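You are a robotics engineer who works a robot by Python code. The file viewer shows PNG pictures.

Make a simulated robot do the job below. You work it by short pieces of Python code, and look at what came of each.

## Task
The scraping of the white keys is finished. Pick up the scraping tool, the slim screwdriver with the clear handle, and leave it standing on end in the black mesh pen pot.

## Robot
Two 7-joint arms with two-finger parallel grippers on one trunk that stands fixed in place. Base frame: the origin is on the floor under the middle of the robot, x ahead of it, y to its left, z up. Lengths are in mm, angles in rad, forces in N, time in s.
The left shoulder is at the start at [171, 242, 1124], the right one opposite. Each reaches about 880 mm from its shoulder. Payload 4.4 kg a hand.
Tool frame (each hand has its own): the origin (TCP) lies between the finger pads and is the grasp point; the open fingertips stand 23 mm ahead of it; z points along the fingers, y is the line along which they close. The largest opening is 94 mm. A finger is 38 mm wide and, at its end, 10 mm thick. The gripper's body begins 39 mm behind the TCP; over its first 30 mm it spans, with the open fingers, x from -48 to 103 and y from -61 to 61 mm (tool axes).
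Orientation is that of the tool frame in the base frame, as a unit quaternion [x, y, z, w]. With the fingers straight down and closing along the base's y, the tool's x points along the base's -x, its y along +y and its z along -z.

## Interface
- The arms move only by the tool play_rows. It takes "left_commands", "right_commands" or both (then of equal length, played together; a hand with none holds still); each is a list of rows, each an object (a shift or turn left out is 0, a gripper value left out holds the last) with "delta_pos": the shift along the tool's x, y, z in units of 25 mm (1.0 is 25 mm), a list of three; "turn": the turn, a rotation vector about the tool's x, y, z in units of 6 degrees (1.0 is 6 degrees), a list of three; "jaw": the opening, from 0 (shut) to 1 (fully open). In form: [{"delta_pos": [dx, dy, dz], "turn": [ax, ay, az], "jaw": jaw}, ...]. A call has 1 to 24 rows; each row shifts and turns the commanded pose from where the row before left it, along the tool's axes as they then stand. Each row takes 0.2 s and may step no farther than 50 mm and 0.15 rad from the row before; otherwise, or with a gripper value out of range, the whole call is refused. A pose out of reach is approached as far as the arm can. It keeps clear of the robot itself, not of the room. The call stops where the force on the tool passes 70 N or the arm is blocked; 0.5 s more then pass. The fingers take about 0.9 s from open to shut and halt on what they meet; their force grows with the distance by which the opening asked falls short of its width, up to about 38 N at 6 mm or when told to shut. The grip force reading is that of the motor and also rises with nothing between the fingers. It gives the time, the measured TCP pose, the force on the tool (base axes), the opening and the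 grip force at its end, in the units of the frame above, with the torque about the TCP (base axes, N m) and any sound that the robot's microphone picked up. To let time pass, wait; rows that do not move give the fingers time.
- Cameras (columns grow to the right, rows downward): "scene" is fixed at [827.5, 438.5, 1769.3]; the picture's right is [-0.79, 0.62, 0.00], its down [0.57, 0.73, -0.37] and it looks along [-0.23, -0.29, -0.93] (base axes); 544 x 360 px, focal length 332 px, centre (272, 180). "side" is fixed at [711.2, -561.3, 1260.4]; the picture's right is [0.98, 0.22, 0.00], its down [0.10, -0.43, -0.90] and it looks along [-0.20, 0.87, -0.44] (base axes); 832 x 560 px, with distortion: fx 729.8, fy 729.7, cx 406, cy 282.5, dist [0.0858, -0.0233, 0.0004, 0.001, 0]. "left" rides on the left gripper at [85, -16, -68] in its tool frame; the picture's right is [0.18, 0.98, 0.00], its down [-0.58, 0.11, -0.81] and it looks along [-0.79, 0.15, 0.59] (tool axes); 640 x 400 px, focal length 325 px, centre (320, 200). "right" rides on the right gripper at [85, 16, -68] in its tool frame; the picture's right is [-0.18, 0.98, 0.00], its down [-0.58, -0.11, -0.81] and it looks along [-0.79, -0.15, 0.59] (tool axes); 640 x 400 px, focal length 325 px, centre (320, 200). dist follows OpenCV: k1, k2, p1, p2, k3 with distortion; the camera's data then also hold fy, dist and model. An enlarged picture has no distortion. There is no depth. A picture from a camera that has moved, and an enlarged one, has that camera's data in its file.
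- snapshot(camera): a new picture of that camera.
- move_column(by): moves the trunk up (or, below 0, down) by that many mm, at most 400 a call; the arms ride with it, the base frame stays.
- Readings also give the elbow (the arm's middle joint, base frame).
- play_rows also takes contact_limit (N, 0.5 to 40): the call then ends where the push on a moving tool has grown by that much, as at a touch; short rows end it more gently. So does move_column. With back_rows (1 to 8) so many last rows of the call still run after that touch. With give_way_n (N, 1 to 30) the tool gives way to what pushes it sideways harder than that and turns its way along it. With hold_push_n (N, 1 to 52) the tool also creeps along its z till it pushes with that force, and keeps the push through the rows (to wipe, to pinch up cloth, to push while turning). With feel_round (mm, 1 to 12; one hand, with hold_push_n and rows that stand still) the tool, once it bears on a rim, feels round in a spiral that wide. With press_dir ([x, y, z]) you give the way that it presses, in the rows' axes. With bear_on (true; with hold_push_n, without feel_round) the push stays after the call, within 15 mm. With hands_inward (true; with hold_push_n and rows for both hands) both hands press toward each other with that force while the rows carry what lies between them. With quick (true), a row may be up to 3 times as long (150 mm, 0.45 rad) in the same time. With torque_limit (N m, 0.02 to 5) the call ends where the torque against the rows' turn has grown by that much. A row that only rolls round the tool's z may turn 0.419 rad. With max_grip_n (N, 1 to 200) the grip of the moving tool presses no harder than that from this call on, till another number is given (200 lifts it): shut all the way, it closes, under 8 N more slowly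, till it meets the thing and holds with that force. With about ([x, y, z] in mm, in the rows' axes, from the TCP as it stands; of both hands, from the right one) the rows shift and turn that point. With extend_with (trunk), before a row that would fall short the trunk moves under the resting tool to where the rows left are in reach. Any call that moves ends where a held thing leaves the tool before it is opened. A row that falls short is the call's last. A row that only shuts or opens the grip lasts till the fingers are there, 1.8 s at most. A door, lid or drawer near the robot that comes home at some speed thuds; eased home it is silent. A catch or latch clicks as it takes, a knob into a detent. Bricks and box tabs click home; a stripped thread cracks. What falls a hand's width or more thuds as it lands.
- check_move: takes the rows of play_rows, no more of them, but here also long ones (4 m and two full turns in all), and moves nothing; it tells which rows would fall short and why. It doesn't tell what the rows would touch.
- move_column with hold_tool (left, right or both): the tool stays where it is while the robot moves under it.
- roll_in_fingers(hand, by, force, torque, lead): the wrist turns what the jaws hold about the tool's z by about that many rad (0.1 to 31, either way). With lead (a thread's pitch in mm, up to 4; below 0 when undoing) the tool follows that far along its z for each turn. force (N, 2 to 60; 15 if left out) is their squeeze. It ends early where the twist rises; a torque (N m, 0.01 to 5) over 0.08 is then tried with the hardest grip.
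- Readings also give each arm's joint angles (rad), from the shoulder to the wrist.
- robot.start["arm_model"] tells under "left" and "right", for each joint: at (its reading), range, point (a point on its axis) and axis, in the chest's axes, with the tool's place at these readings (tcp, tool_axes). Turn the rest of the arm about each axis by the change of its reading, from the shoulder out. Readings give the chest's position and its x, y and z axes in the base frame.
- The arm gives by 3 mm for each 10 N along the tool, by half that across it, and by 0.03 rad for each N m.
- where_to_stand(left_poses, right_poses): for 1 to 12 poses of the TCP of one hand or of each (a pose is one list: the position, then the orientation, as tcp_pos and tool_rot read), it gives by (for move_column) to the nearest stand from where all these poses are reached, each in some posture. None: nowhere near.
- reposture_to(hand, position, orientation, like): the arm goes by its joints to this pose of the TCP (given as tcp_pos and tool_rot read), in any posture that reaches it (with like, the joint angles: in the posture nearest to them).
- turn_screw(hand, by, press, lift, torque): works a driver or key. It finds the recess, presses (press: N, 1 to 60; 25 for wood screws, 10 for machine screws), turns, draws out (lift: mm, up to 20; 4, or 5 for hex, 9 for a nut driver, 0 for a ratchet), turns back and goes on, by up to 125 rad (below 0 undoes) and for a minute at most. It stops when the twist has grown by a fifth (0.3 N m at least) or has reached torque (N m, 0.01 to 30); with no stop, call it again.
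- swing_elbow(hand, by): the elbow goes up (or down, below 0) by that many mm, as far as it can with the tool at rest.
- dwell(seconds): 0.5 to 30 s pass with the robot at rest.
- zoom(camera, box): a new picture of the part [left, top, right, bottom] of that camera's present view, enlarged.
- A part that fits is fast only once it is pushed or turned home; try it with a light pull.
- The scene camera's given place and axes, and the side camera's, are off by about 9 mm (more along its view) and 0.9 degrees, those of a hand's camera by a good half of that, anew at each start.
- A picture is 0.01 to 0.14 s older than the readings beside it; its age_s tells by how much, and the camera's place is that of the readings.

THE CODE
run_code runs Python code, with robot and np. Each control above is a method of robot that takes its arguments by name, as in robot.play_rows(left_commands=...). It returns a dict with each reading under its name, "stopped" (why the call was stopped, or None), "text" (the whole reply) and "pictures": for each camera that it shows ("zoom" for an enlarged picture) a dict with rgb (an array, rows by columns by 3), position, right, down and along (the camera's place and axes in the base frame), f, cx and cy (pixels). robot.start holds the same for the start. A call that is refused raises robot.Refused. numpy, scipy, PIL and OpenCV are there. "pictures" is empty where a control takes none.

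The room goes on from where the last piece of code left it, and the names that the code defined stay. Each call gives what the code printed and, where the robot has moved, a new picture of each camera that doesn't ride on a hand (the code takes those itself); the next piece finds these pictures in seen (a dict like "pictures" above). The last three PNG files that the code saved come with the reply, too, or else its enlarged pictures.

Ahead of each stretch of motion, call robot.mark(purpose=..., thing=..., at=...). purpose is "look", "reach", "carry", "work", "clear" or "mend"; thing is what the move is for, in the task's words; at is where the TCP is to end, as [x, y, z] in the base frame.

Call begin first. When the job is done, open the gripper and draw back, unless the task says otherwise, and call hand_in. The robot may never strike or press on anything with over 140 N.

Request:
begin()

```text
The code runs in /workdir/runs/start0.
clock: 0.0
left_tcp_pos: [507.4, 365.3, 1116.9]
left_tool_rot: [0.0, 1.0, -0.001, 0.0]
left_force: [0.2, 0.3, 0.7]
left_ft_torque: [-0.04, -0.02, -0.01]
left_opening: 94.0
left_grasp_force: 0.0
left_joint angles: [0.911, 1.801, -0.124, 2.18, 1.95, -1.728, 0.834]
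left_elbow: [257.3, 598.6, 1214.4]
right_tcp_pos: [450.4, -90.0, 1080.5]
right_tool_rot: [0.0, 1.0, 0.001, 0.0]
right_force: [-0.6, -0.2, -1.2]
right_ft_torque: [0.01, -0.04, 0.01]
right_opening: 94.2
right_grasp_force: 0.1
right_joint angles: [1.738, 0.951, -0.806, 2.391, 1.841, -1.859, 1.854]
right_elbow: [513.3, -414.6, 1136.5]
trunk travel left (down, up): [-139.0, 249.0]
chest position: [135.3, -0.1, 1131.1]
chest axes: [[0.9169, 0.0, -0.3992], [0.0, 1.0, 0.0], [0.3992, 0.0, 0.9169]]
at 0 s; pictures: scene, side
```

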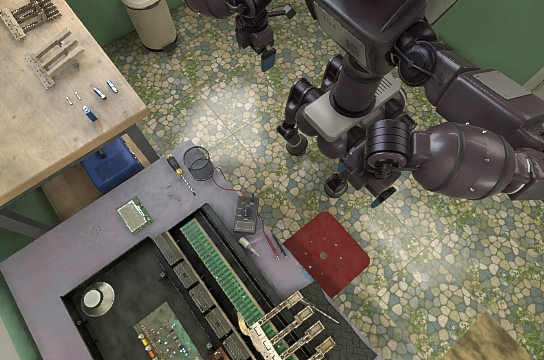

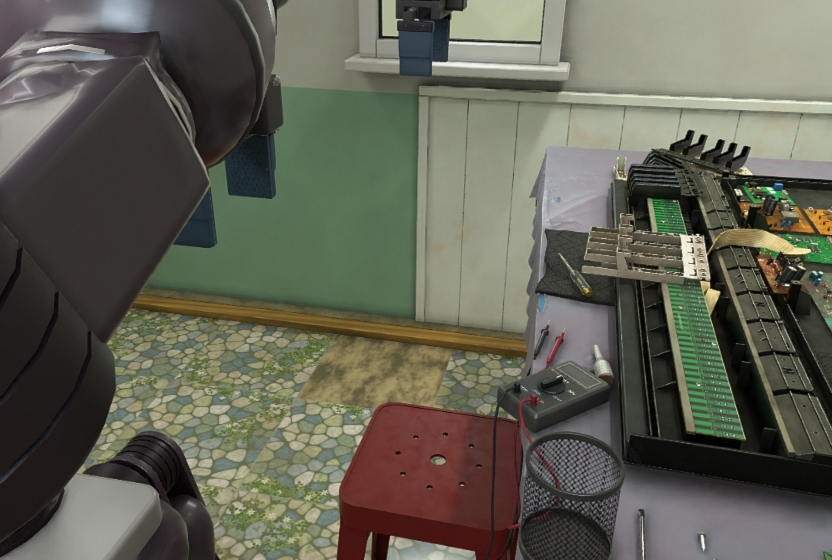

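```python
from PIL import Image
import json
print(robot.start.keys())
for k,v in robot.start['pictures'].items():
    print(k,{a:b for a,b in v.items() if a!='rgb'})
print(robot.start['arm_model'])
def save(p,name,s=1):
    im=Image.fromarray(np.asarray(p['rgb']).astype(np.uint8))
    if s!=1: im=im.resize((int(im.width*s),int(im.height*s)),Image.LANCZOS)
    im.save(name)
z1=robot.zoom(camera='side',box=[520,210,660,320])['pictures']['zoom']
z2=robot.zoom(camera='scene',box=[150,130,370,360])['pictures']['zoom']
l=robot.snapshot(camera='left')['pictures']['left']
save(z1,'z1.png');save(z2,'z2.png');save(l,'l.png')
for z in (z1,z2,l): print({a:b for a,b in z.items() if a!='rgb'}, z['rgb'].shape)
```

```text
dict_keys(['stopped', 'text', 'clock', 'left_tcp_pos', 'left_tool_rot', 'left_force', 'left_ft_torque', 'left_opening', 'left_grasp_force', 'left_joint angles', 'left_elbow', 'right_tcp_pos', 'right_tool_rot', 'right_force', 'right_ft_torque', 'right_opening', 'right_grasp_force', 'right_joint angles', 'right_elbow', 'trunk travel left (down, up)', 'chest position', 'chest axes', 'pictures', 'arm_model'])
scene {'position': array([ 827.5,  438.5, 1769.3]), 'right': array([-0.788 ,  0.6157,  0.    ]), 'down': array([ 0.5711,  0.731 , -0.3735]), 'along': array([-0.23  , -0.2943, -0.9276]), 'f': 331.5, 'cx': 272.0, 'cy': 180.0, 'age_s': 0.057}
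right {'position': array([ 363.4,  -74.5, 1150.9]), 'right': array([ 1.833e-01,  9.830e-01, -2.000e-04]), 'down': array([ 0.5822, -0.1085,  0.8058]), 'along': array([ 0.7921, -0.1478, -0.5922]), 'f': 325.1, 'cx': 320.0, 'cy': 200.0, 'age_s': 0.028}
left {'position': array([ 421.2,  349.5, 1184.7]), 'right': array([-0.1847,  0.9828, -0.0016]), 'down': array([0.5817, 0.1105, 0.8059]), 'along': array([ 0.7922,  0.1479, -0.5921]), 'f': 325.1, 'cx': 320.0, 'cy': 200.0, 'age_s': 0.018}
side {'position': array([ 711.2, -561.3, 1260.4]), 'right': array([0.9754, 0.2204, 0.    ]), 'down': array([ 0.0975, -0.4316, -0.8968]), 'along': array([-0.1976,  0.8747, -0.4425]), 'f': 729.8, 'cx': 406.0, 'cy': 282.5, 'fy': 729.7, 'dist': array([ 0.0858, -0.0233,  0.0004,  0.001 ,  0.    ]), 'model': 'radial', 'age_s': 0.087}
{'left': {'at': [0.91176, 1.80101, -0.12339, 2.18009, 1.95041, -1.7277, 0.83357], 'range': [[-1.15192, 2.96706], [-0.40143, 2.56563], [-2.56563, 2.56563], [0.03491, 2.51327], [-2.86234, 2.86234], [-2.00713, 2.00713], [-3.00197, 3.00197]], 'point': [[20.0, 170.8, 0.0], [37.3, 242.3, 8.1], [43.5, 350.7, 36.6], [80.3, 596.9, 124.6], [154.9, 537.2, 188.6], [283.3, 365.3, 284.5], [305.3, 365.3, 234.1]], 'axis': [[0.0, -0.9553, -0.2955], [0.6123, -0.2336, 0.7553], [-0.0551, -0.9656, -0.254], [0.7073, 0.1418, -0.6926], [-0.5464, 0.7313, -0.4083], [-0.6787, -0.6723, -0.2958], [-0.3994, -0.0002, 0.9168]], 'slides': [False, False, False, False, False, False, False], 'tcp': [348.0, 365.4, 136.0], 'tool_axes': [[-0.9168, -0.0001, -0.3994], [-0.0001, 1.0, 0.0001], [0.3994, 0.0002, -0.9168]]}, 'right': {'at': [1.73817, 0.95086, -0.80617, 2.39093, 1.84132, -1.85808, 1.85337], 'range': [[-1.15192, 2.96706], [-0.40143, 2.56563], [-2.56563, 2.56563], [0.03491, 2.51327], [-2.86234, 2.86234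], [-2.00713, 2.00713], [-3.00197, 3.00197]], 'point': [[20.0, -170.8, 0.0], [41.5, -237.2, 24.4], [129.7, -297.9, 58.7], [345.3, -414.8, 156.3], [329.9, -306.7, 192.6], [245.7, -90.3, 228.6], [267.6, -90.3, 178.1]], 'axis': [[0.0, -0.9553, 0.2955], [0.1666, -0.2914, -0.942], [0.7845, -0.5396, 0.3057], [-0.5338, -0.3366, 0.7758], [-0.3583, 0.921, 0.153], [0.8807, 0.2791, 0.3826], [0.3985, -0.0002, -0.9172]], 'slides': [False, False, False, False, False, False, False], 'tcp': [310.3, -90.3, 80.0], 'tool_axes': [[-0.9172, -0.0002, -0.3985], [-0.0001, 1.0, -0.0003], [0.3985, -0.0002, -0.9172]]}}
{'position': array([ 711.2, -561.3, 1260.4]), 'right': array([0.9754, 0.2204, 0.    ]), 'down': array([ 0.0975, -0.4316, -0.8968]), 'along': array([-0.1976,  0.8747, -0.4425]), 'f': 3746.9, 'cx': -520.8, 'cy': 370.9, 'age_s': 0.087} (563, 832, 3)
{'position': array([ 827.5,  438.5, 1769.3]), 'right': array([-0.788 ,  0.6157,  0.    ]), 'down': array([ 0.5711,  0.731 , -0.3735]), 'along': array([-0.23  , -0.2943, -0.9276]), 'f': 518.9, 'cx': 290.8, 'cy': 78.3, 'age_s': 0.057} (360, 544, 3)
{'position': array([ 421.2,  349.5, 1184.7]), 'right': array([-0.1847,  0.9828, -0.0016]), 'down': array([0.5817, 0.1105, 0.8059]), 'along': array([ 0.7922,  0.1479, -0.5921]), 'f': 325.1, 'cx': 320.0, 'cy': 200.0, 'age_s': 0.018} (400, 640, 3)
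at 0 s; pictures: z1.png, z2.png, l.png
```

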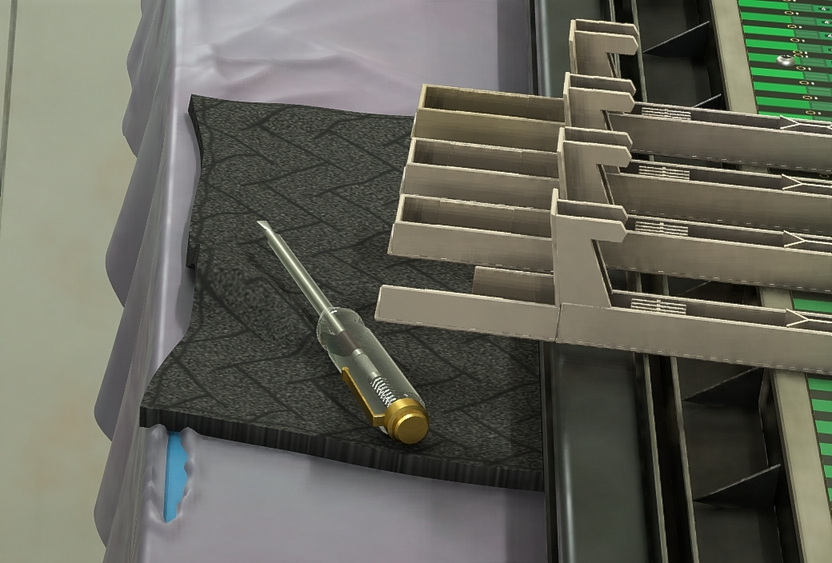

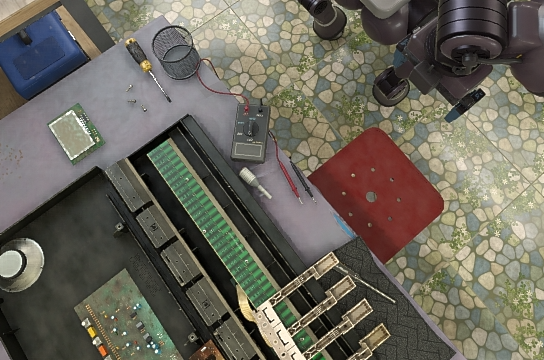

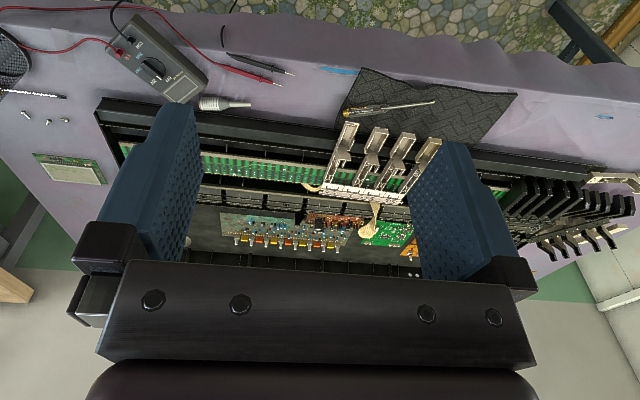

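```python
zl=robot.zoom(camera='left',box=[325,70,453,150])['pictures']['zoom']
zs=robot.zoom(camera='scene',box=[285,275,375,335])['pictures']['zoom']
r=robot.snapshot(camera='right')['pictures']['right']
save(zl,'z1.png',1.5);save(zs,'z2.png',1.5);save(r,'r.png',1.5)
for z in (zl,zs,r): print({a:b for a,b in z.items() if a!='rgb'}, z['rgb'].shape)
```

```text
{'position': array([ 421.2,  349.5, 1184.7]), 'right': array([-0.1847,  0.9828, -0.0016]), 'down': array([0.5817, 0.1105, 0.8059]), 'along': array([ 0.7922,  0.1479, -0.5921]), 'f': 1625.3, 'cx': -25.0, 'cy': 650.0, 'age_s': 0.018} (400, 640, 3)
{'position': array([ 827.5,  438.5, 1769.3]), 'right': array([-0.788 ,  0.6157,  0.    ]), 'down': array([ 0.5711,  0.731 , -0.3735]), 'along': array([-0.23  , -0.2943, -0.9276]), 'f': 1989.0, 'cx': -76.0, 'cy': -570.0, 'age_s': 0.057} (360, 544, 3)
{'position': array([ 363.4,  -74.5, 1150.9]), 'right': array([ 1.833e-01,  9.830e-01, -2.000e-04]), 'down': array([ 0.5822, -0.1085,  0.8058]), 'along': array([ 0.7921, -0.1478, -0.5922]), 'f': 325.1, 'cx': 320.0, 'cy': 200.0, 'age_s': 0.028} (400, 640, 3)
at 0 s; pictures: z1.png, z2.png, r.png
```

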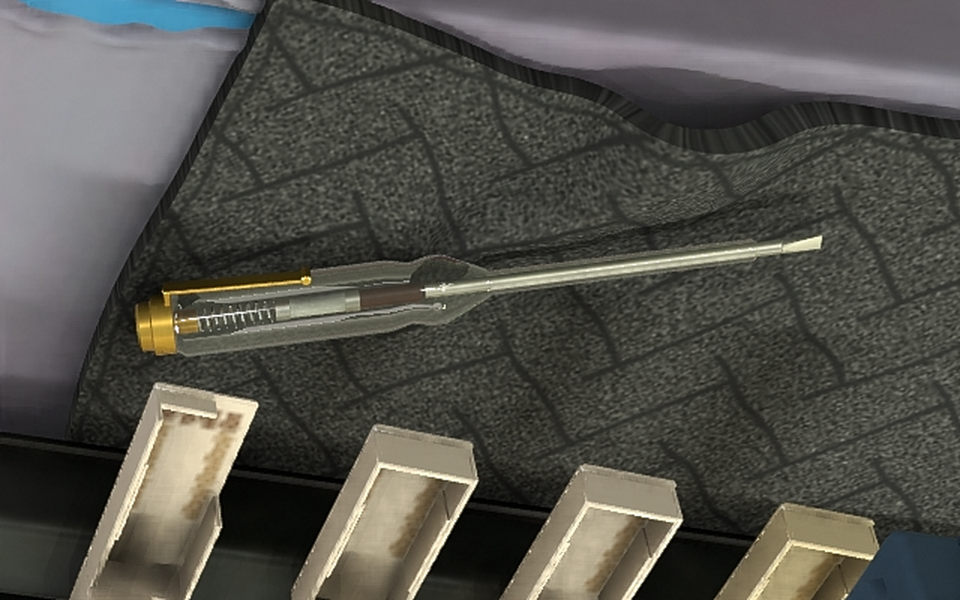

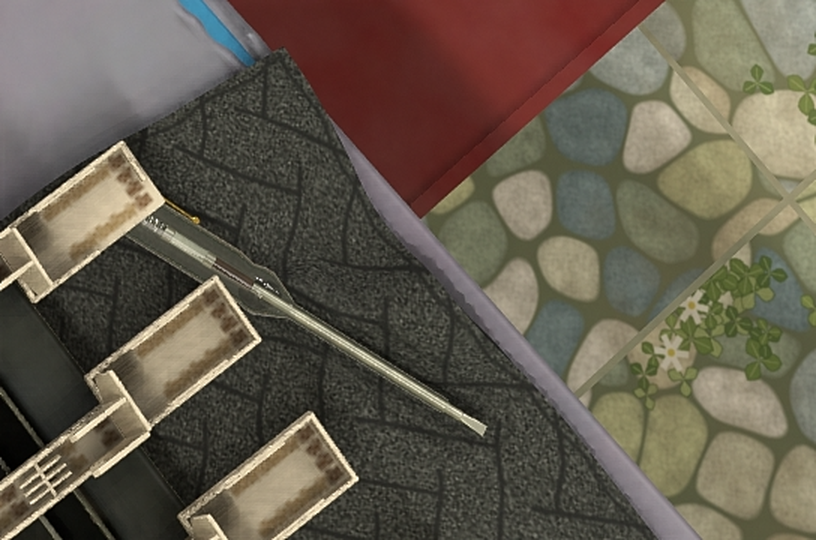

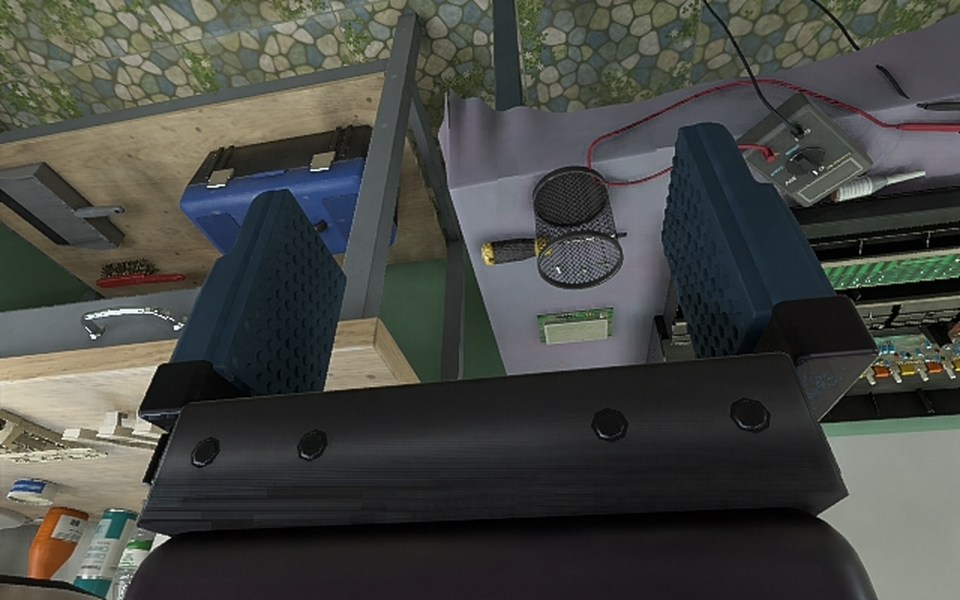

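```python
from scipy.spatial.transform import Rotation as R
def ray(p,u,v):
    d=p['along']+p['right']*(u-p['cx'])/p['f']+p['down']*(v-p['cy'])/p.get('fy',p['f'])
    return np.array(p['position'],float),d/np.linalg.norm(d)
def tri(*obs):
    A=np.zeros((3,3));b=np.zeros(3);rs=[]
    for p,u,v in obs:
        o,d=ray(p,u,v);M=np.eye(3)-np.outer(d,d);A+=M;b+=M@o;rs.append((o,M))
    x=np.linalg.solve(A,b)
    return np.round(x,1),[round(float(np.linalg.norm(M@(x-o))),1) for o,M in rs]
def proj(p,X):
    d=np.array(X,float)-p['position'];z=d@p['along']
    return np.array([p['cx']+p['f']*(d@p['right'])/z,p['cy']+p['f']*(d@p['down'])/z])
def onz(p,u,v,z):
    o,d=ray(p,u,v);return np.round(o+d*(z-o[2])/d[2],1)
s=1.5
print('tip',tri((z1,260,222),(zl,822/s,242/s),(zs,484/s,431/s)))
print('tip side-left',tri((z1,260,222),(zl,822/s,242/s)))
print('tip scene-left',tri((zl,822/s,242/s),(zs,484/s,431/s)))
print('cap',tri((z1,410,427),(zl,138/s,326/s)))
print('neck',tri((z1,328,315),(zl,490/s,281/s),(zs,293/s,312/s)))
print('clip end',tri((z1,346,372),(zl,307/s,279/s),(zs,197/s,219/s)))
print('key1 a',tri((z1,381,286),(zl,158/s,384/s),(zs,123/s,143/s)))
print('key2 a',tri((z1,400,197),(zl,380/s,461/s),(zs,218/s,277/s)))
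print('mat corner',tri((z1,141,407),(zs,285/s,50/s)))
zp1=robot.zoom(camera='side',box=[480,400,680,560])['pictures']['zoom']
zp2=robot.zoom(camera='scene',box=[160,135,250,195])['pictures']['zoom']
zp3=robot.zoom(camera='right',box=[305,100,465,200])['pictures']['zoom']
save(zp1,'z1.png');save(zp2,'z2.png',1.5);save(zp3,'z3.png',1.5)
```

```text
tip (array([702.8, 576.1, 766.5]), [10.6, 6.6, 7.6])
tip side-left (array([709.6, 588.6, 757.6]), [5.2, 5.2])
tip scene-left (array([695.7, 574. , 771.6]), [3.8, 3.8])
cap (array([758.5, 452. , 756.2]), [4.8, 4.8])
neck (array([726.5, 514. , 763.9]), [10.0, 6.2, 7.5])
clip end (array([732.8, 475.1, 764. ]), [9.9, 6.6, 8.1])
key1 a (array([738.4, 443.1, 803.9]), [11.0, 8.5, 6.7])
key2 a (array([741.9, 489.8, 812.5]), [11.5, 8.3, 7.0])
mat corner (array([677.4, 447.6, 761.2]), [6.9, 6.9])
at 0 s; pictures: z1.png, z2.png, z3.png
```

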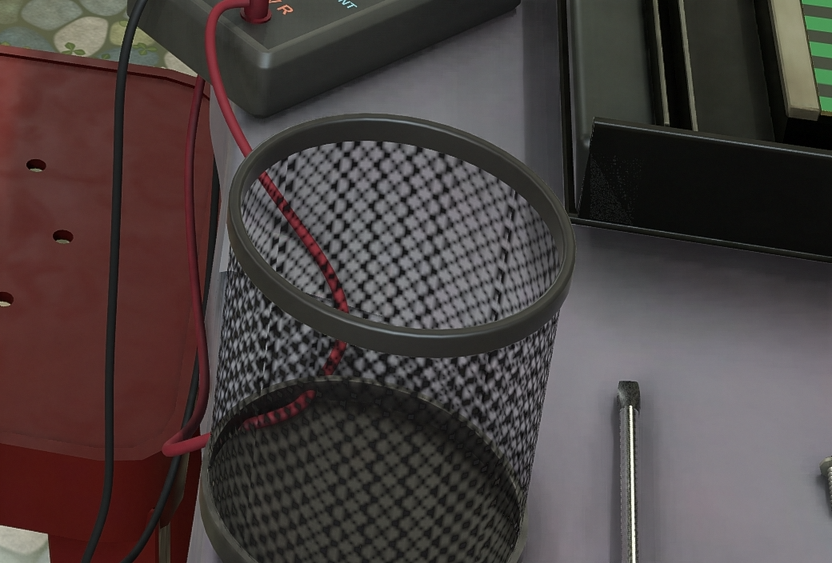

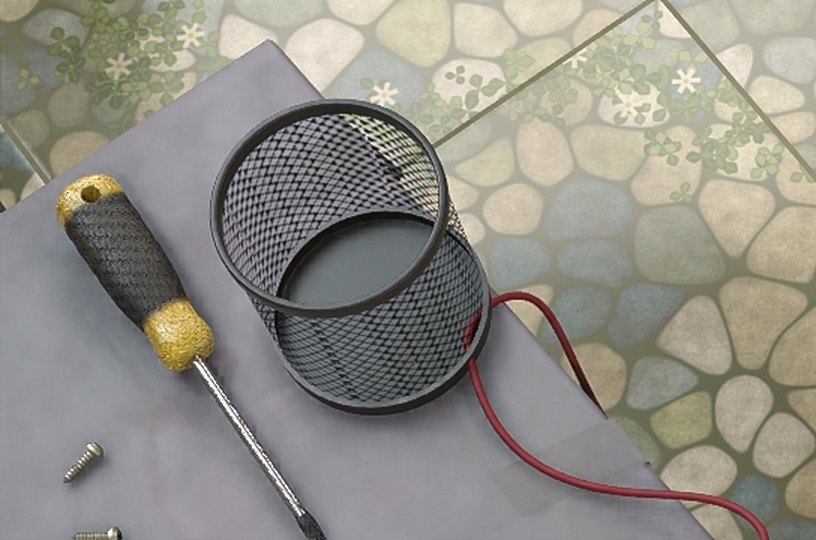

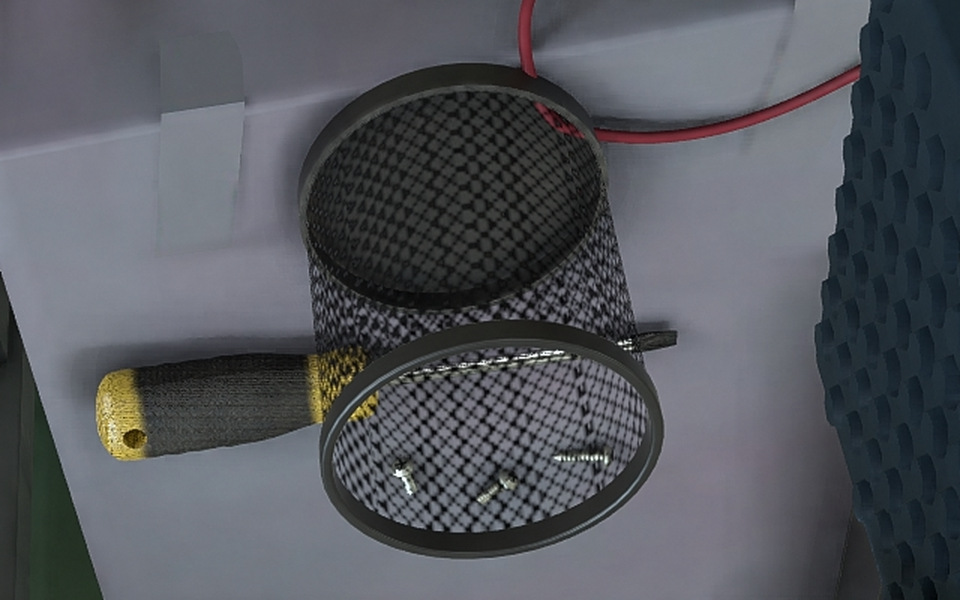

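```python
print('rim',tri((zp1,400,235),(zp2,329/s,207/s),(zp3,491/s,438/s)))
print('base',tri((zp2,381/s,311/s),(zp3,453/s,187/s)))
print('drv tip',tri((zp1,628,382),(zp3,677/s,338/s)))
c=tri((zp1,400,235),(zp2,329/s,207/s),(zp3,491/s,438/s))[0]
print('diam',(577-226)/zp1['f']*((c-zp1['position'])@zp1['along']), (449-209)/s/zp2['f']*((c-zp2['position'])@zp2['along']),(664-320)/s/zp3['f']*((c-zp3['position'])@zp3['along']))
za=robot.zoom(camera='side',box=[480,280,700,440])['pictures']['zoom']
zb=robot.zoom(camera='scene',box=[220,180,340,290])['pictures']['zoom']
zc=robot.zoom(camera='left',box=[80,0,340,150])['pictures']['zoom']
save(za,'z1.png');save(zb,'z2.png',1.5);save(zc,'z3.png',1.5)
```

```text
rim (array([738.1, -50. , 842.5]), [4.5, 6.9, 8.1])
base (array([734.1, -50. , 754.7]), [7.2, 7.2])
drv tip (array([811.5,  21. , 744.8]), [1.8, 1.8])
diam 84.62983168705286 82.37524223227753 83.92542583192332
at 0 s; pictures: z1.png, z2.png, z3.png
```

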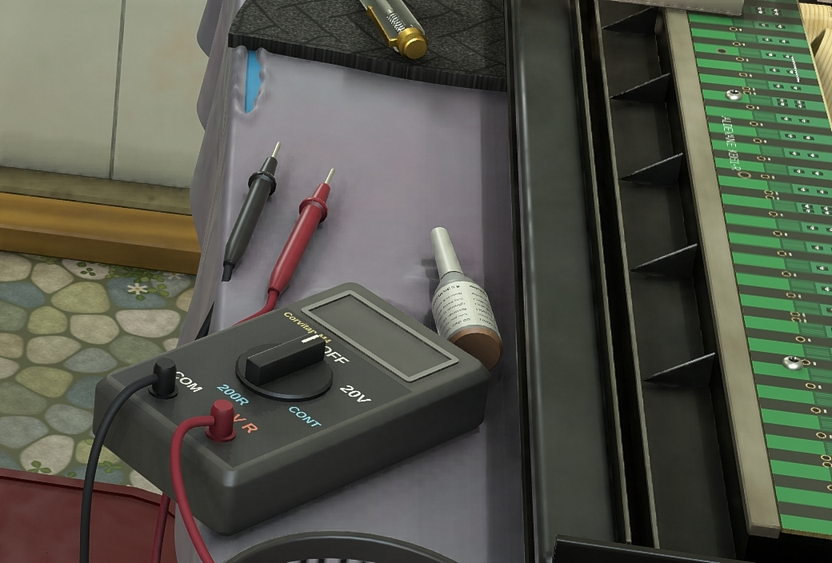

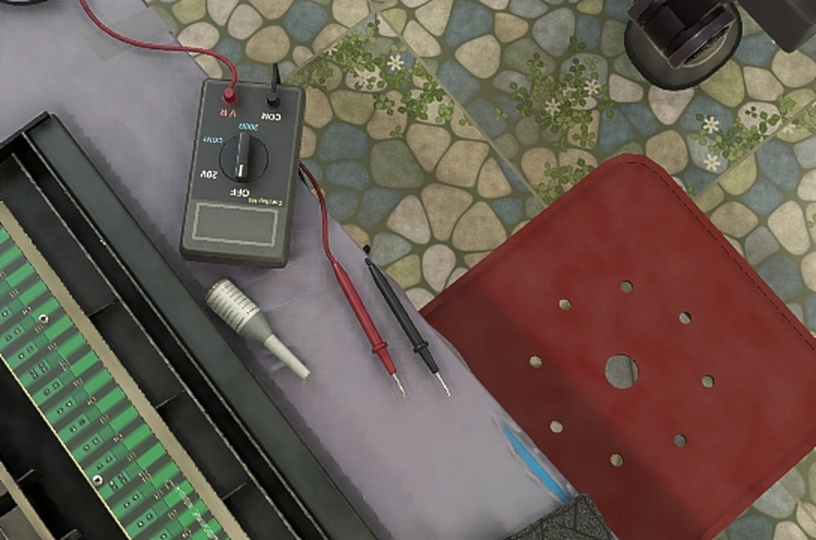

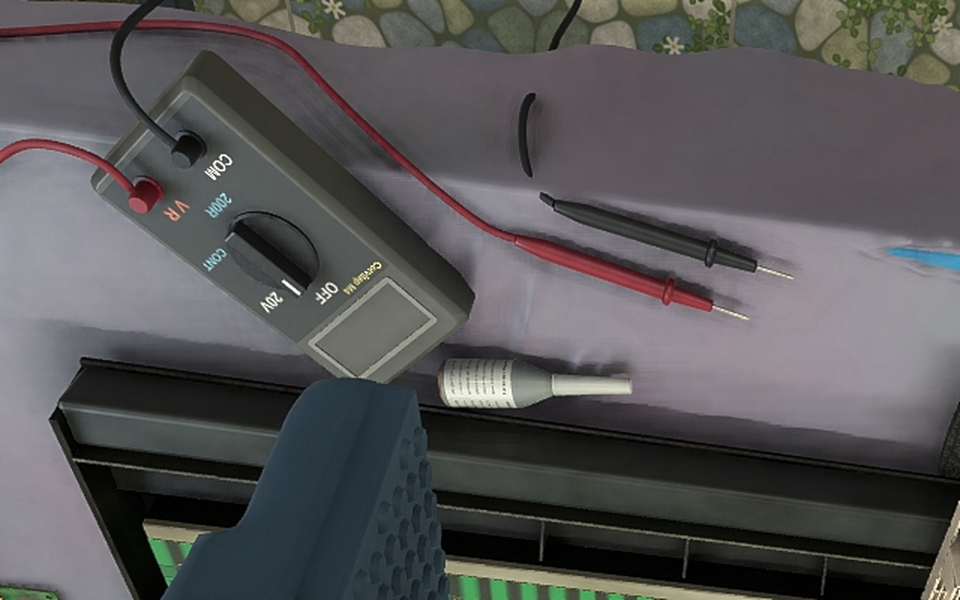

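```python
zf1=robot.zoom(camera='side',box=[350,0,500,100])['pictures']['zoom']
zf2=robot.zoom(camera='side',box=[130,90,370,260])['pictures']['zoom']
zr=robot.zoom(camera='right',box=[480,30,640,150])['pictures']['zoom']
save(zf1,'z1.png');save(zf2,'z2.png');save(zr,'z3.png',1.5)
Lp=np.array(robot.start['left_tcp_pos']);Lr=R.from_quat(robot.start['left_tool_rot'])
Rp=np.array(robot.start['right_tcp_pos']);Rr=R.from_quat(robot.start['right_tool_rot'])
for x in (-19,19):
  for y in (-57,-47,47,57):
    print(x,y,proj(zf1,Lp+Lr.apply([x,y,23])).round(0),proj(zf2,Rp+Rr.apply([x,y,23])).round(0),proj(l,Lp+Lr.apply([x,y,23])).round(0))
```

```text
-19 -57 [364. 425.] [228. 538.] [171. 159.]
-19 -47 [374. 416.] [251. 519.] [197. 162.]
-19 47 [456. 344.] [430. 368.] [414. 189.]
-19 57 [464. 337.] [446. 355.] [435. 191.]
19 -57 [192. 417.] [ 61. 522.] [150.  76.]
19 -47 [203. 409.] [ 86. 504.] [183.  81.]
19 47 [300. 338.] [286. 357.] [458. 124.]
19 57 [309. 331.] [304. 343.] [483. 128.]
at 0 s; pictures: z1.png, z2.png, z3.png
```

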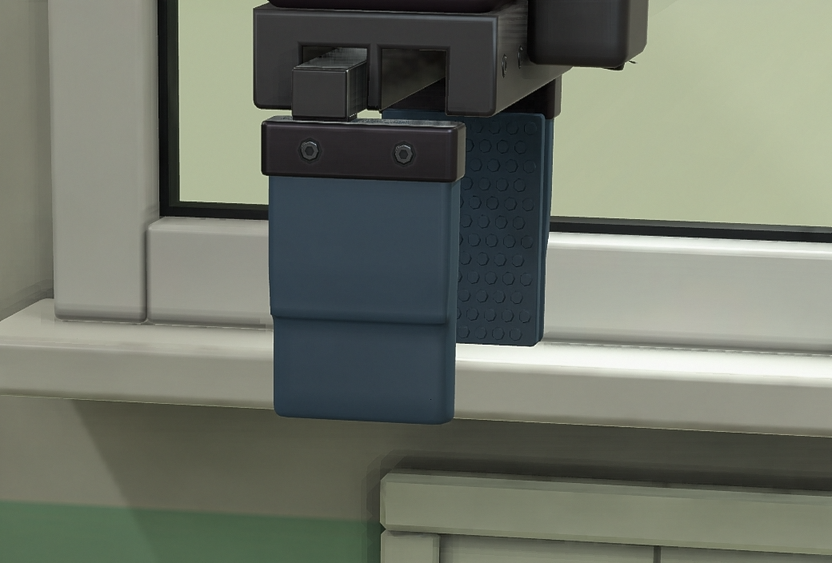

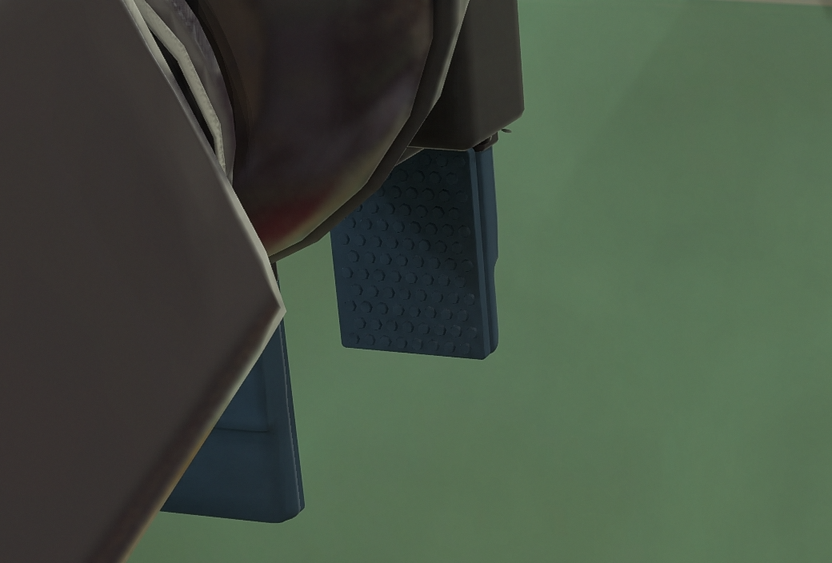

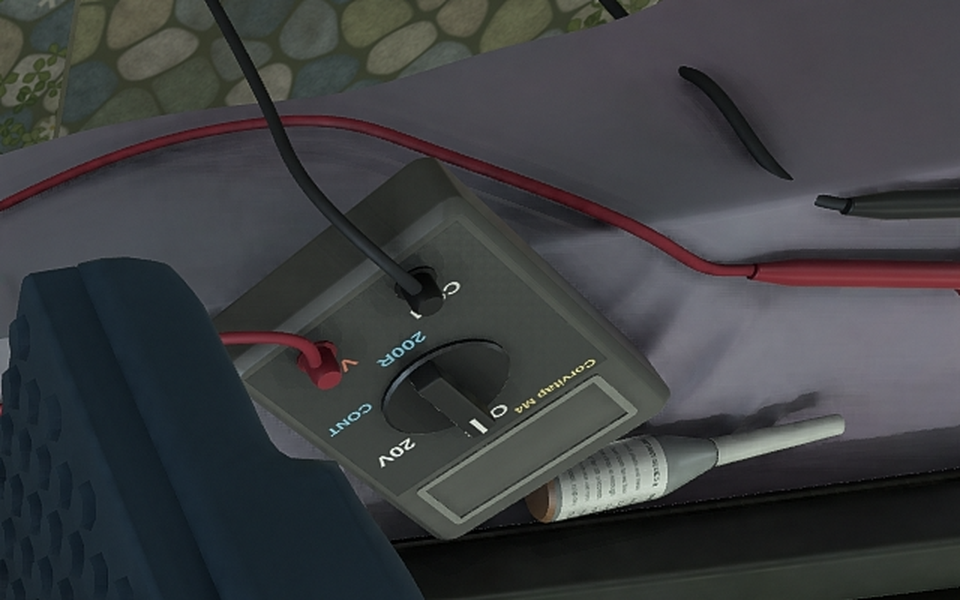

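```python
zg1=robot.zoom(camera='scene',box=[230,20,320,80])['pictures']['zoom']
zg2=robot.zoom(camera='scene',box=[325,150,415,210])['pictures']['zoom']
save(zg1,'z1.png',1.5);save(zg2,'z2.png',1.5);save(l,'z3.png',2)
for x in (-19,19):
  for y in (-57,-47,47,57):
    print(x,y,(1.5*proj(zg2,Lp+Lr.apply([x,y,23]))).round(0),(1.5*proj(zg1,Rp+Rr.apply([x,y,23]))).round(0),(2*proj(l,Lp+Lr.apply([x,y,23]))).round(0),(1.5*proj(r,Rp+Rr.apply([x,y,23]))).round(0))
```

```text
-19 -57 [164. 209.] [126. 245.] [343. 318.] [312. 281.]
-19 -47 [192. 239.] [145. 265.] [395. 325.] [342. 278.]
-19 47 [464. 529.] [333. 459.] [828. 377.] [663. 239.]
-19 57 [494. 562.] [354. 481.] [870. 382.] [701. 234.]
19 -57 [277. 123.] [225. 186.] [300. 151.] [241. 187.]
19 -47 [305. 152.] [244. 206.] [367. 162.] [279. 181.]
19 47 [578. 435.] [433. 396.] [916. 248.] [683. 118.]
19 57 [608. 467.] [454. 417.] [967. 256.] [733. 110.]
at 0 s; pictures: z1.png, z2.png, z3.png
```

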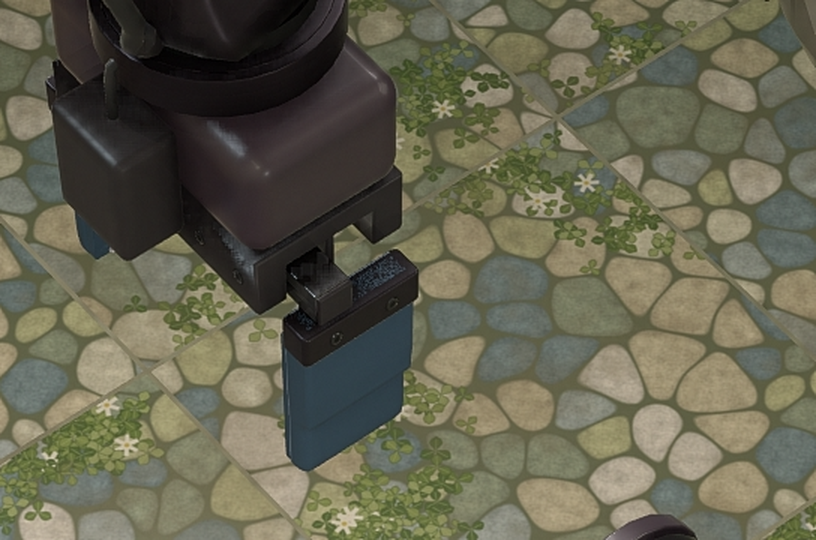

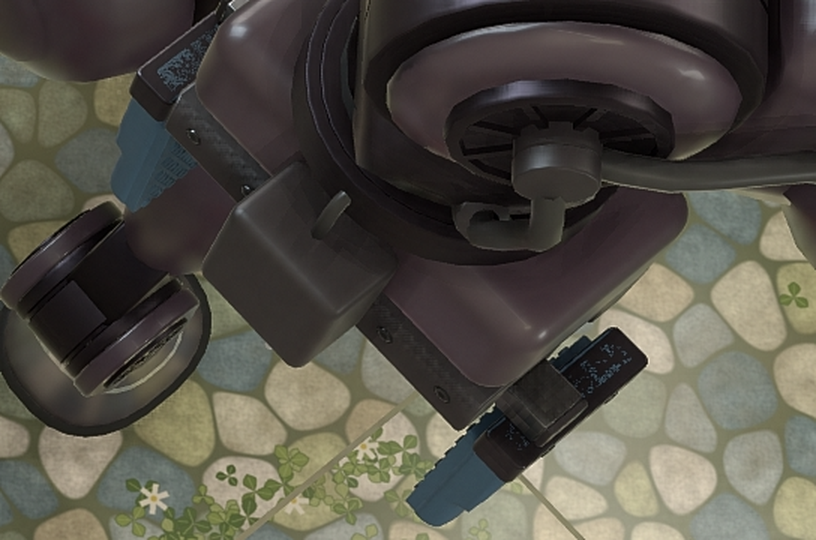

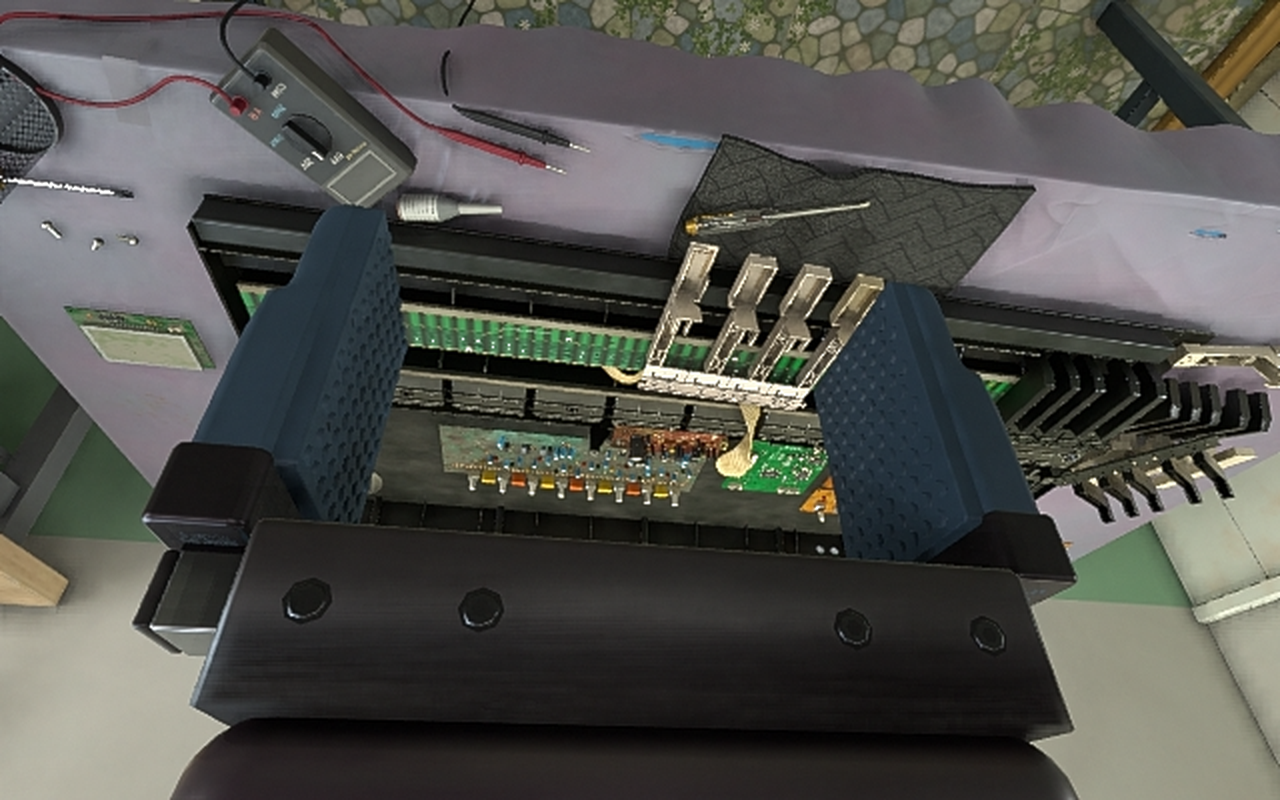

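```python
from scipy.optimize import least_squares
cams=['side','scene','left','right']
def pose(res,h): return np.array(res[h+'_tcp_pos'],float),R.from_quat(res[h+'_tool_rot'])
def corr(p,x):
    # x: shift and rotation in camera axes
    B=np.array([p['right'],p['down'],p['along']]).T
    U,_,Vt=np.linalg.svd(B);B=U@Vt
    q=dict(p);q['position']=np.array(p['position'])+B@x[:3]
    B2=B@R.from_rotvec(x[3:6]).as_matrix()
    q['right'],q['down'],q['along']=B2.T
    return q
def O(c,p,u,v,sc=1): return (c,p,u/sc,v/sc)
pts={
'tip':[O('side',z1,260,222),O('left',zl,822,242,s),O('scene',zs,484,431,s)],
'cap':[O('side',z1,410,427),O('left',zl,138,326,s)],
'clip':[O('side',z1,346,372),O('left',zl,307,279,s),O('scene',zs,197,219,s)],
'key1a':[O('side',z1,381,286),O('left',zl,158,384,s),O('scene',zs,123,143,s)],
'key2a':[O('side',z1,400,197),O('left',zl,379,460,s),O('scene',zs,218,277,s)],
'key3a':[O('side',z1,412,140),O('left',zl,582,503,s),O('scene',zs,310,412,s)],
'rim':[O('side',zp1,400,235),O('scene',zp2,329,207,s),O('right',zp3,491,438,s)],
'base':[O('scene',zp2,381,311,s),O('right',zp3,453,187,s)],
'drvtip':[O('side',zp1,628,382),O('right',zp3,677,338,s),O('left',l,133,194,2)],
'pb':[O('side',za,279,142),O('scene',zb,449,397,s),O('left',zc,793,278,s)],
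'pr':[O('side',za,332,169),O('scene',zb,405,397,s),O('left',zc,749,319,s)],
'glue':[O('side',za,438,231),O('scene',zb,307,375,s),O('left',zc,632,385,s),O('right',zr,844,424,s)],
'redplug':[O('side',za,223,404),O('scene',zb,229,95,s),O('left',zc,141,201,s),O('right',zr,327,376,s)],
'mark':[O('side',za,311,339),O('scene',zb,241,171,s),O('left',zc,290,286,s),O('right',zr,478,426,s)],
'20V':[O('side',za,355,395),O('scene',zb,209,175,s),O('left',zc,271,302,s),O('right',zr,396,453,s)],
'scr1':[O('scene',zp2,84,462,s),O('right',zp3,496,490,s),O('left',l,97,244,2)],
'hole':[O('side',robot.start['pictures']['side'],438.5,460),O('scene',zb,621,371,s)],
}
anch=[]
def A(c,p,u,v,sc,P,Rm,loc): anch.append((c,p,u/sc,v/sc,P+Rm.apply(loc)))
A('side',zf1,455,424,1,Lp,Lr,[-18.5,-57,23]);A('side',zf1,275,416,1,Lp,Lr,[18.5,-57,23]);A('side',zf1,537,346,1,Lp,Lr,[-18.5,47.5,23])
A('side',zf2,485,360,1,Rp,Rr,[-18.5,47.5,23]);A('side',zf2,342,348,1,Rp,Rr,[18.5,47.5,23]);A('side',zf2,287,524,1,Rp,Rr,[-18.5,-57,23])
A('scene',zg1,305,472,s,Rp,Rr,[-18.5,57,23]);A('scene',zg1,402,413,s,Rp,Rr,[18.5,57,23])
A('scene',zg2,435,528,s,Lp,Lr,[-18.5,57,23]);A('scene',zg2,407,500,s,Lp,Lr,[-18.5,47.5,23]);A('scene',zg2,133,212,s,Lp,Lr,[-18.5,-47.5,23])
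A('left',l,387,210,2,Lp,Lr,[18,-47.5,23]);A('left',l,888,282,2,Lp,Lr,[18,47.5,23]);A('left',l,408,347,2,Lp,Lr,[-18,-47.5,23]);A('left',l,813,393,2,Lp,Lr,[-18,47.5,23])
A('right',r,290,191,s,Rp,Rr,[18,-47.5,23]);A('right',r,680,127,s,Rp,Rr,[18,47.5,23]);A('right',r,346,277,s,Rp,Rr,[-18,-47.5,23]);A('right',r,663,238,s,Rp,Rr,[-18,47.5,23])
def rres(p,u,v,X):
    d=X-p['position'];z=d@p['along']
    return (proj(p,X)-[u,v])*z/p['f']
def BA(verbose=True):
    names=list(pts)
    x0=np.concatenate([np.zeros(24)]+[tri(*[o[1:] for o in pts[n]])[0] for n in names])
    def f(x,det=False):
        C={c:x[6*i:6*i+6] for i,c in enumerate(cams)};out=[];D={}
        for c in cams:
            k=1 if c in('side','scene') else .6
            out+=list(C[c][:3]/(7*k))+list(C[c][3:]/(0.012*k))
        for j,n in enumerate(names):
            X=x[24+3*j:27+3*j];D[n]=[]
            for c,p,u,v in pts[n]:
                e=rres(corr(p,C[c]),u,v,X);out+=list(e/0.7);D[n].append(round(float(np.linalg.norm(e)),1))
        D['anch']=[]
        for c,p,u,v,X in anch:
            e=rres(corr(p,C[c]),u,v,X);out+=list(e/1.3);D['anch'].append((c,e.round(1).tolist()))
        return D if det else np.array(out)
    so=least_squares(f,x0,loss='soft_l1',f_scale=2,x_scale=np.concatenate([np.tile([1,1,1,.001,.001,.001],4),np.ones(len(x0)-24)]))
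    x=so.x;D=f(x,True)
    C={c:x[6*i:6*i+6] for i,c in enumerate(cams)};P={n:x[24+3*j:27+3*j] for j,n in enumerate(names)}
    if verbose:
        for c in cams: print(c,C[c][:3].round(1),np.degrees(C[c][3:]).round(2))
        for n in names: print(n,P[n].round(1),D[n])
        print(D['anch'])
    return C,P
C,P=BA()
print(np.linalg.norm(P['tip']-P['cap']))
```

```text
side [-5.7  3.8  3.5] [ 0.26 -0.74 -0.3 ]
scene [ 8.7  6.5 -3.1] [0.13 0.31 0.24]
left [  1.2  -3.9 -11.7] [-0.19  0.06  0.36]
right [ 0.   0.8 -6.2] [ 0.26 -0.43 -0.09]
tip [691.  583.9 765.3] [1.0, 1.4, 0.3]
cap [741.1 450.3 761.8] [0.6, 0.6]
clip [721.  481.9 763.1] [1.0, 1.2, 1.0]
key1a [727.4 449.5 804.1] [1.5, 4.2, 0.5]
key2a [730.8 496.4 812.6] [1.5, 3.5, 0.2]
key3a [733.7 541.5 812.9] [1.5, 3.1, 0.3]
rim [728.2 -47.2 840.6] [0.4, 0.3, 0.3]
base [727.1 -47.  751.4] [0.1, 0.1]
drvtip [795.5  14.7 753. ] [0.1, 0.3, 0.2]
pb [690.9 364.8 755.3] [0.9, 0.7, 0.6]
pr [712.4 348.6 755.2] [1.0, 0.1, 1.0]
glue [752.  301.8 759.5] [0.3, 0.3, 0.4, 0.1]
redplug [684.5 133.  783.4] [0.9, 1.2, 0.4, 1.0]
mark [709.5 178.3 784. ] [0.1, 1.1, 0.6, 0.3]
20V [725.6 165.1 773.5] [0.6, 1.0, 0.8, 0.3]
scr1 [858.2 -39.7 751.7] [25.0, 1.1, 1.1]
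hole [527.6 409.3 438.5] [0.3, 0.3]
[('side', [-1.6, -0.3]), ('side', [0.9, -0.2]), ('side', [0.3, -0.7]), ('side', [-0.2, -0.1]), ('side', [0.4, -0.0]), ('side', [-0.8, 0.6]), ('scene', [0.2, -0.8]), ('scene', [0.3, -1.5]), ('scene', [0.6, 1.5]), ('scene', [0.5, 0.9]), ('scene', [1.0, 0.6]), ('left', [-0.6, 0.3]), ('left', [-0.9, -0.1]), ('left', [-0.6, -0.6]), ('left', [-0.2, -0.9]), ('right', [0.9, -0.5]), ('right', [-0.6, 0.7]), ('right', [1.0, -0.3]), ('right', [-0.6, 0.1])]
142.7782284274128
at 0 s; pictures: none, as the robot has not moved
```

```python
Image.fromarray(z1['rgb'][60:380,340:680].astype(np.uint8)).resize((1020,960),Image.LANCZOS).save('z1.png')
zk=robot.zoom(camera='left',box=[320,110,460,200])['pictures']['zoom'];save(zk,'z2.png',1.5)
zk2=robot.zoom(camera='scene',box=[255,285,355,360])['pictures']['zoom'];save(zk2,'z3.png',2)
```

```text
at 0 s; pictures: z1.png, z2.png, z3.png
```

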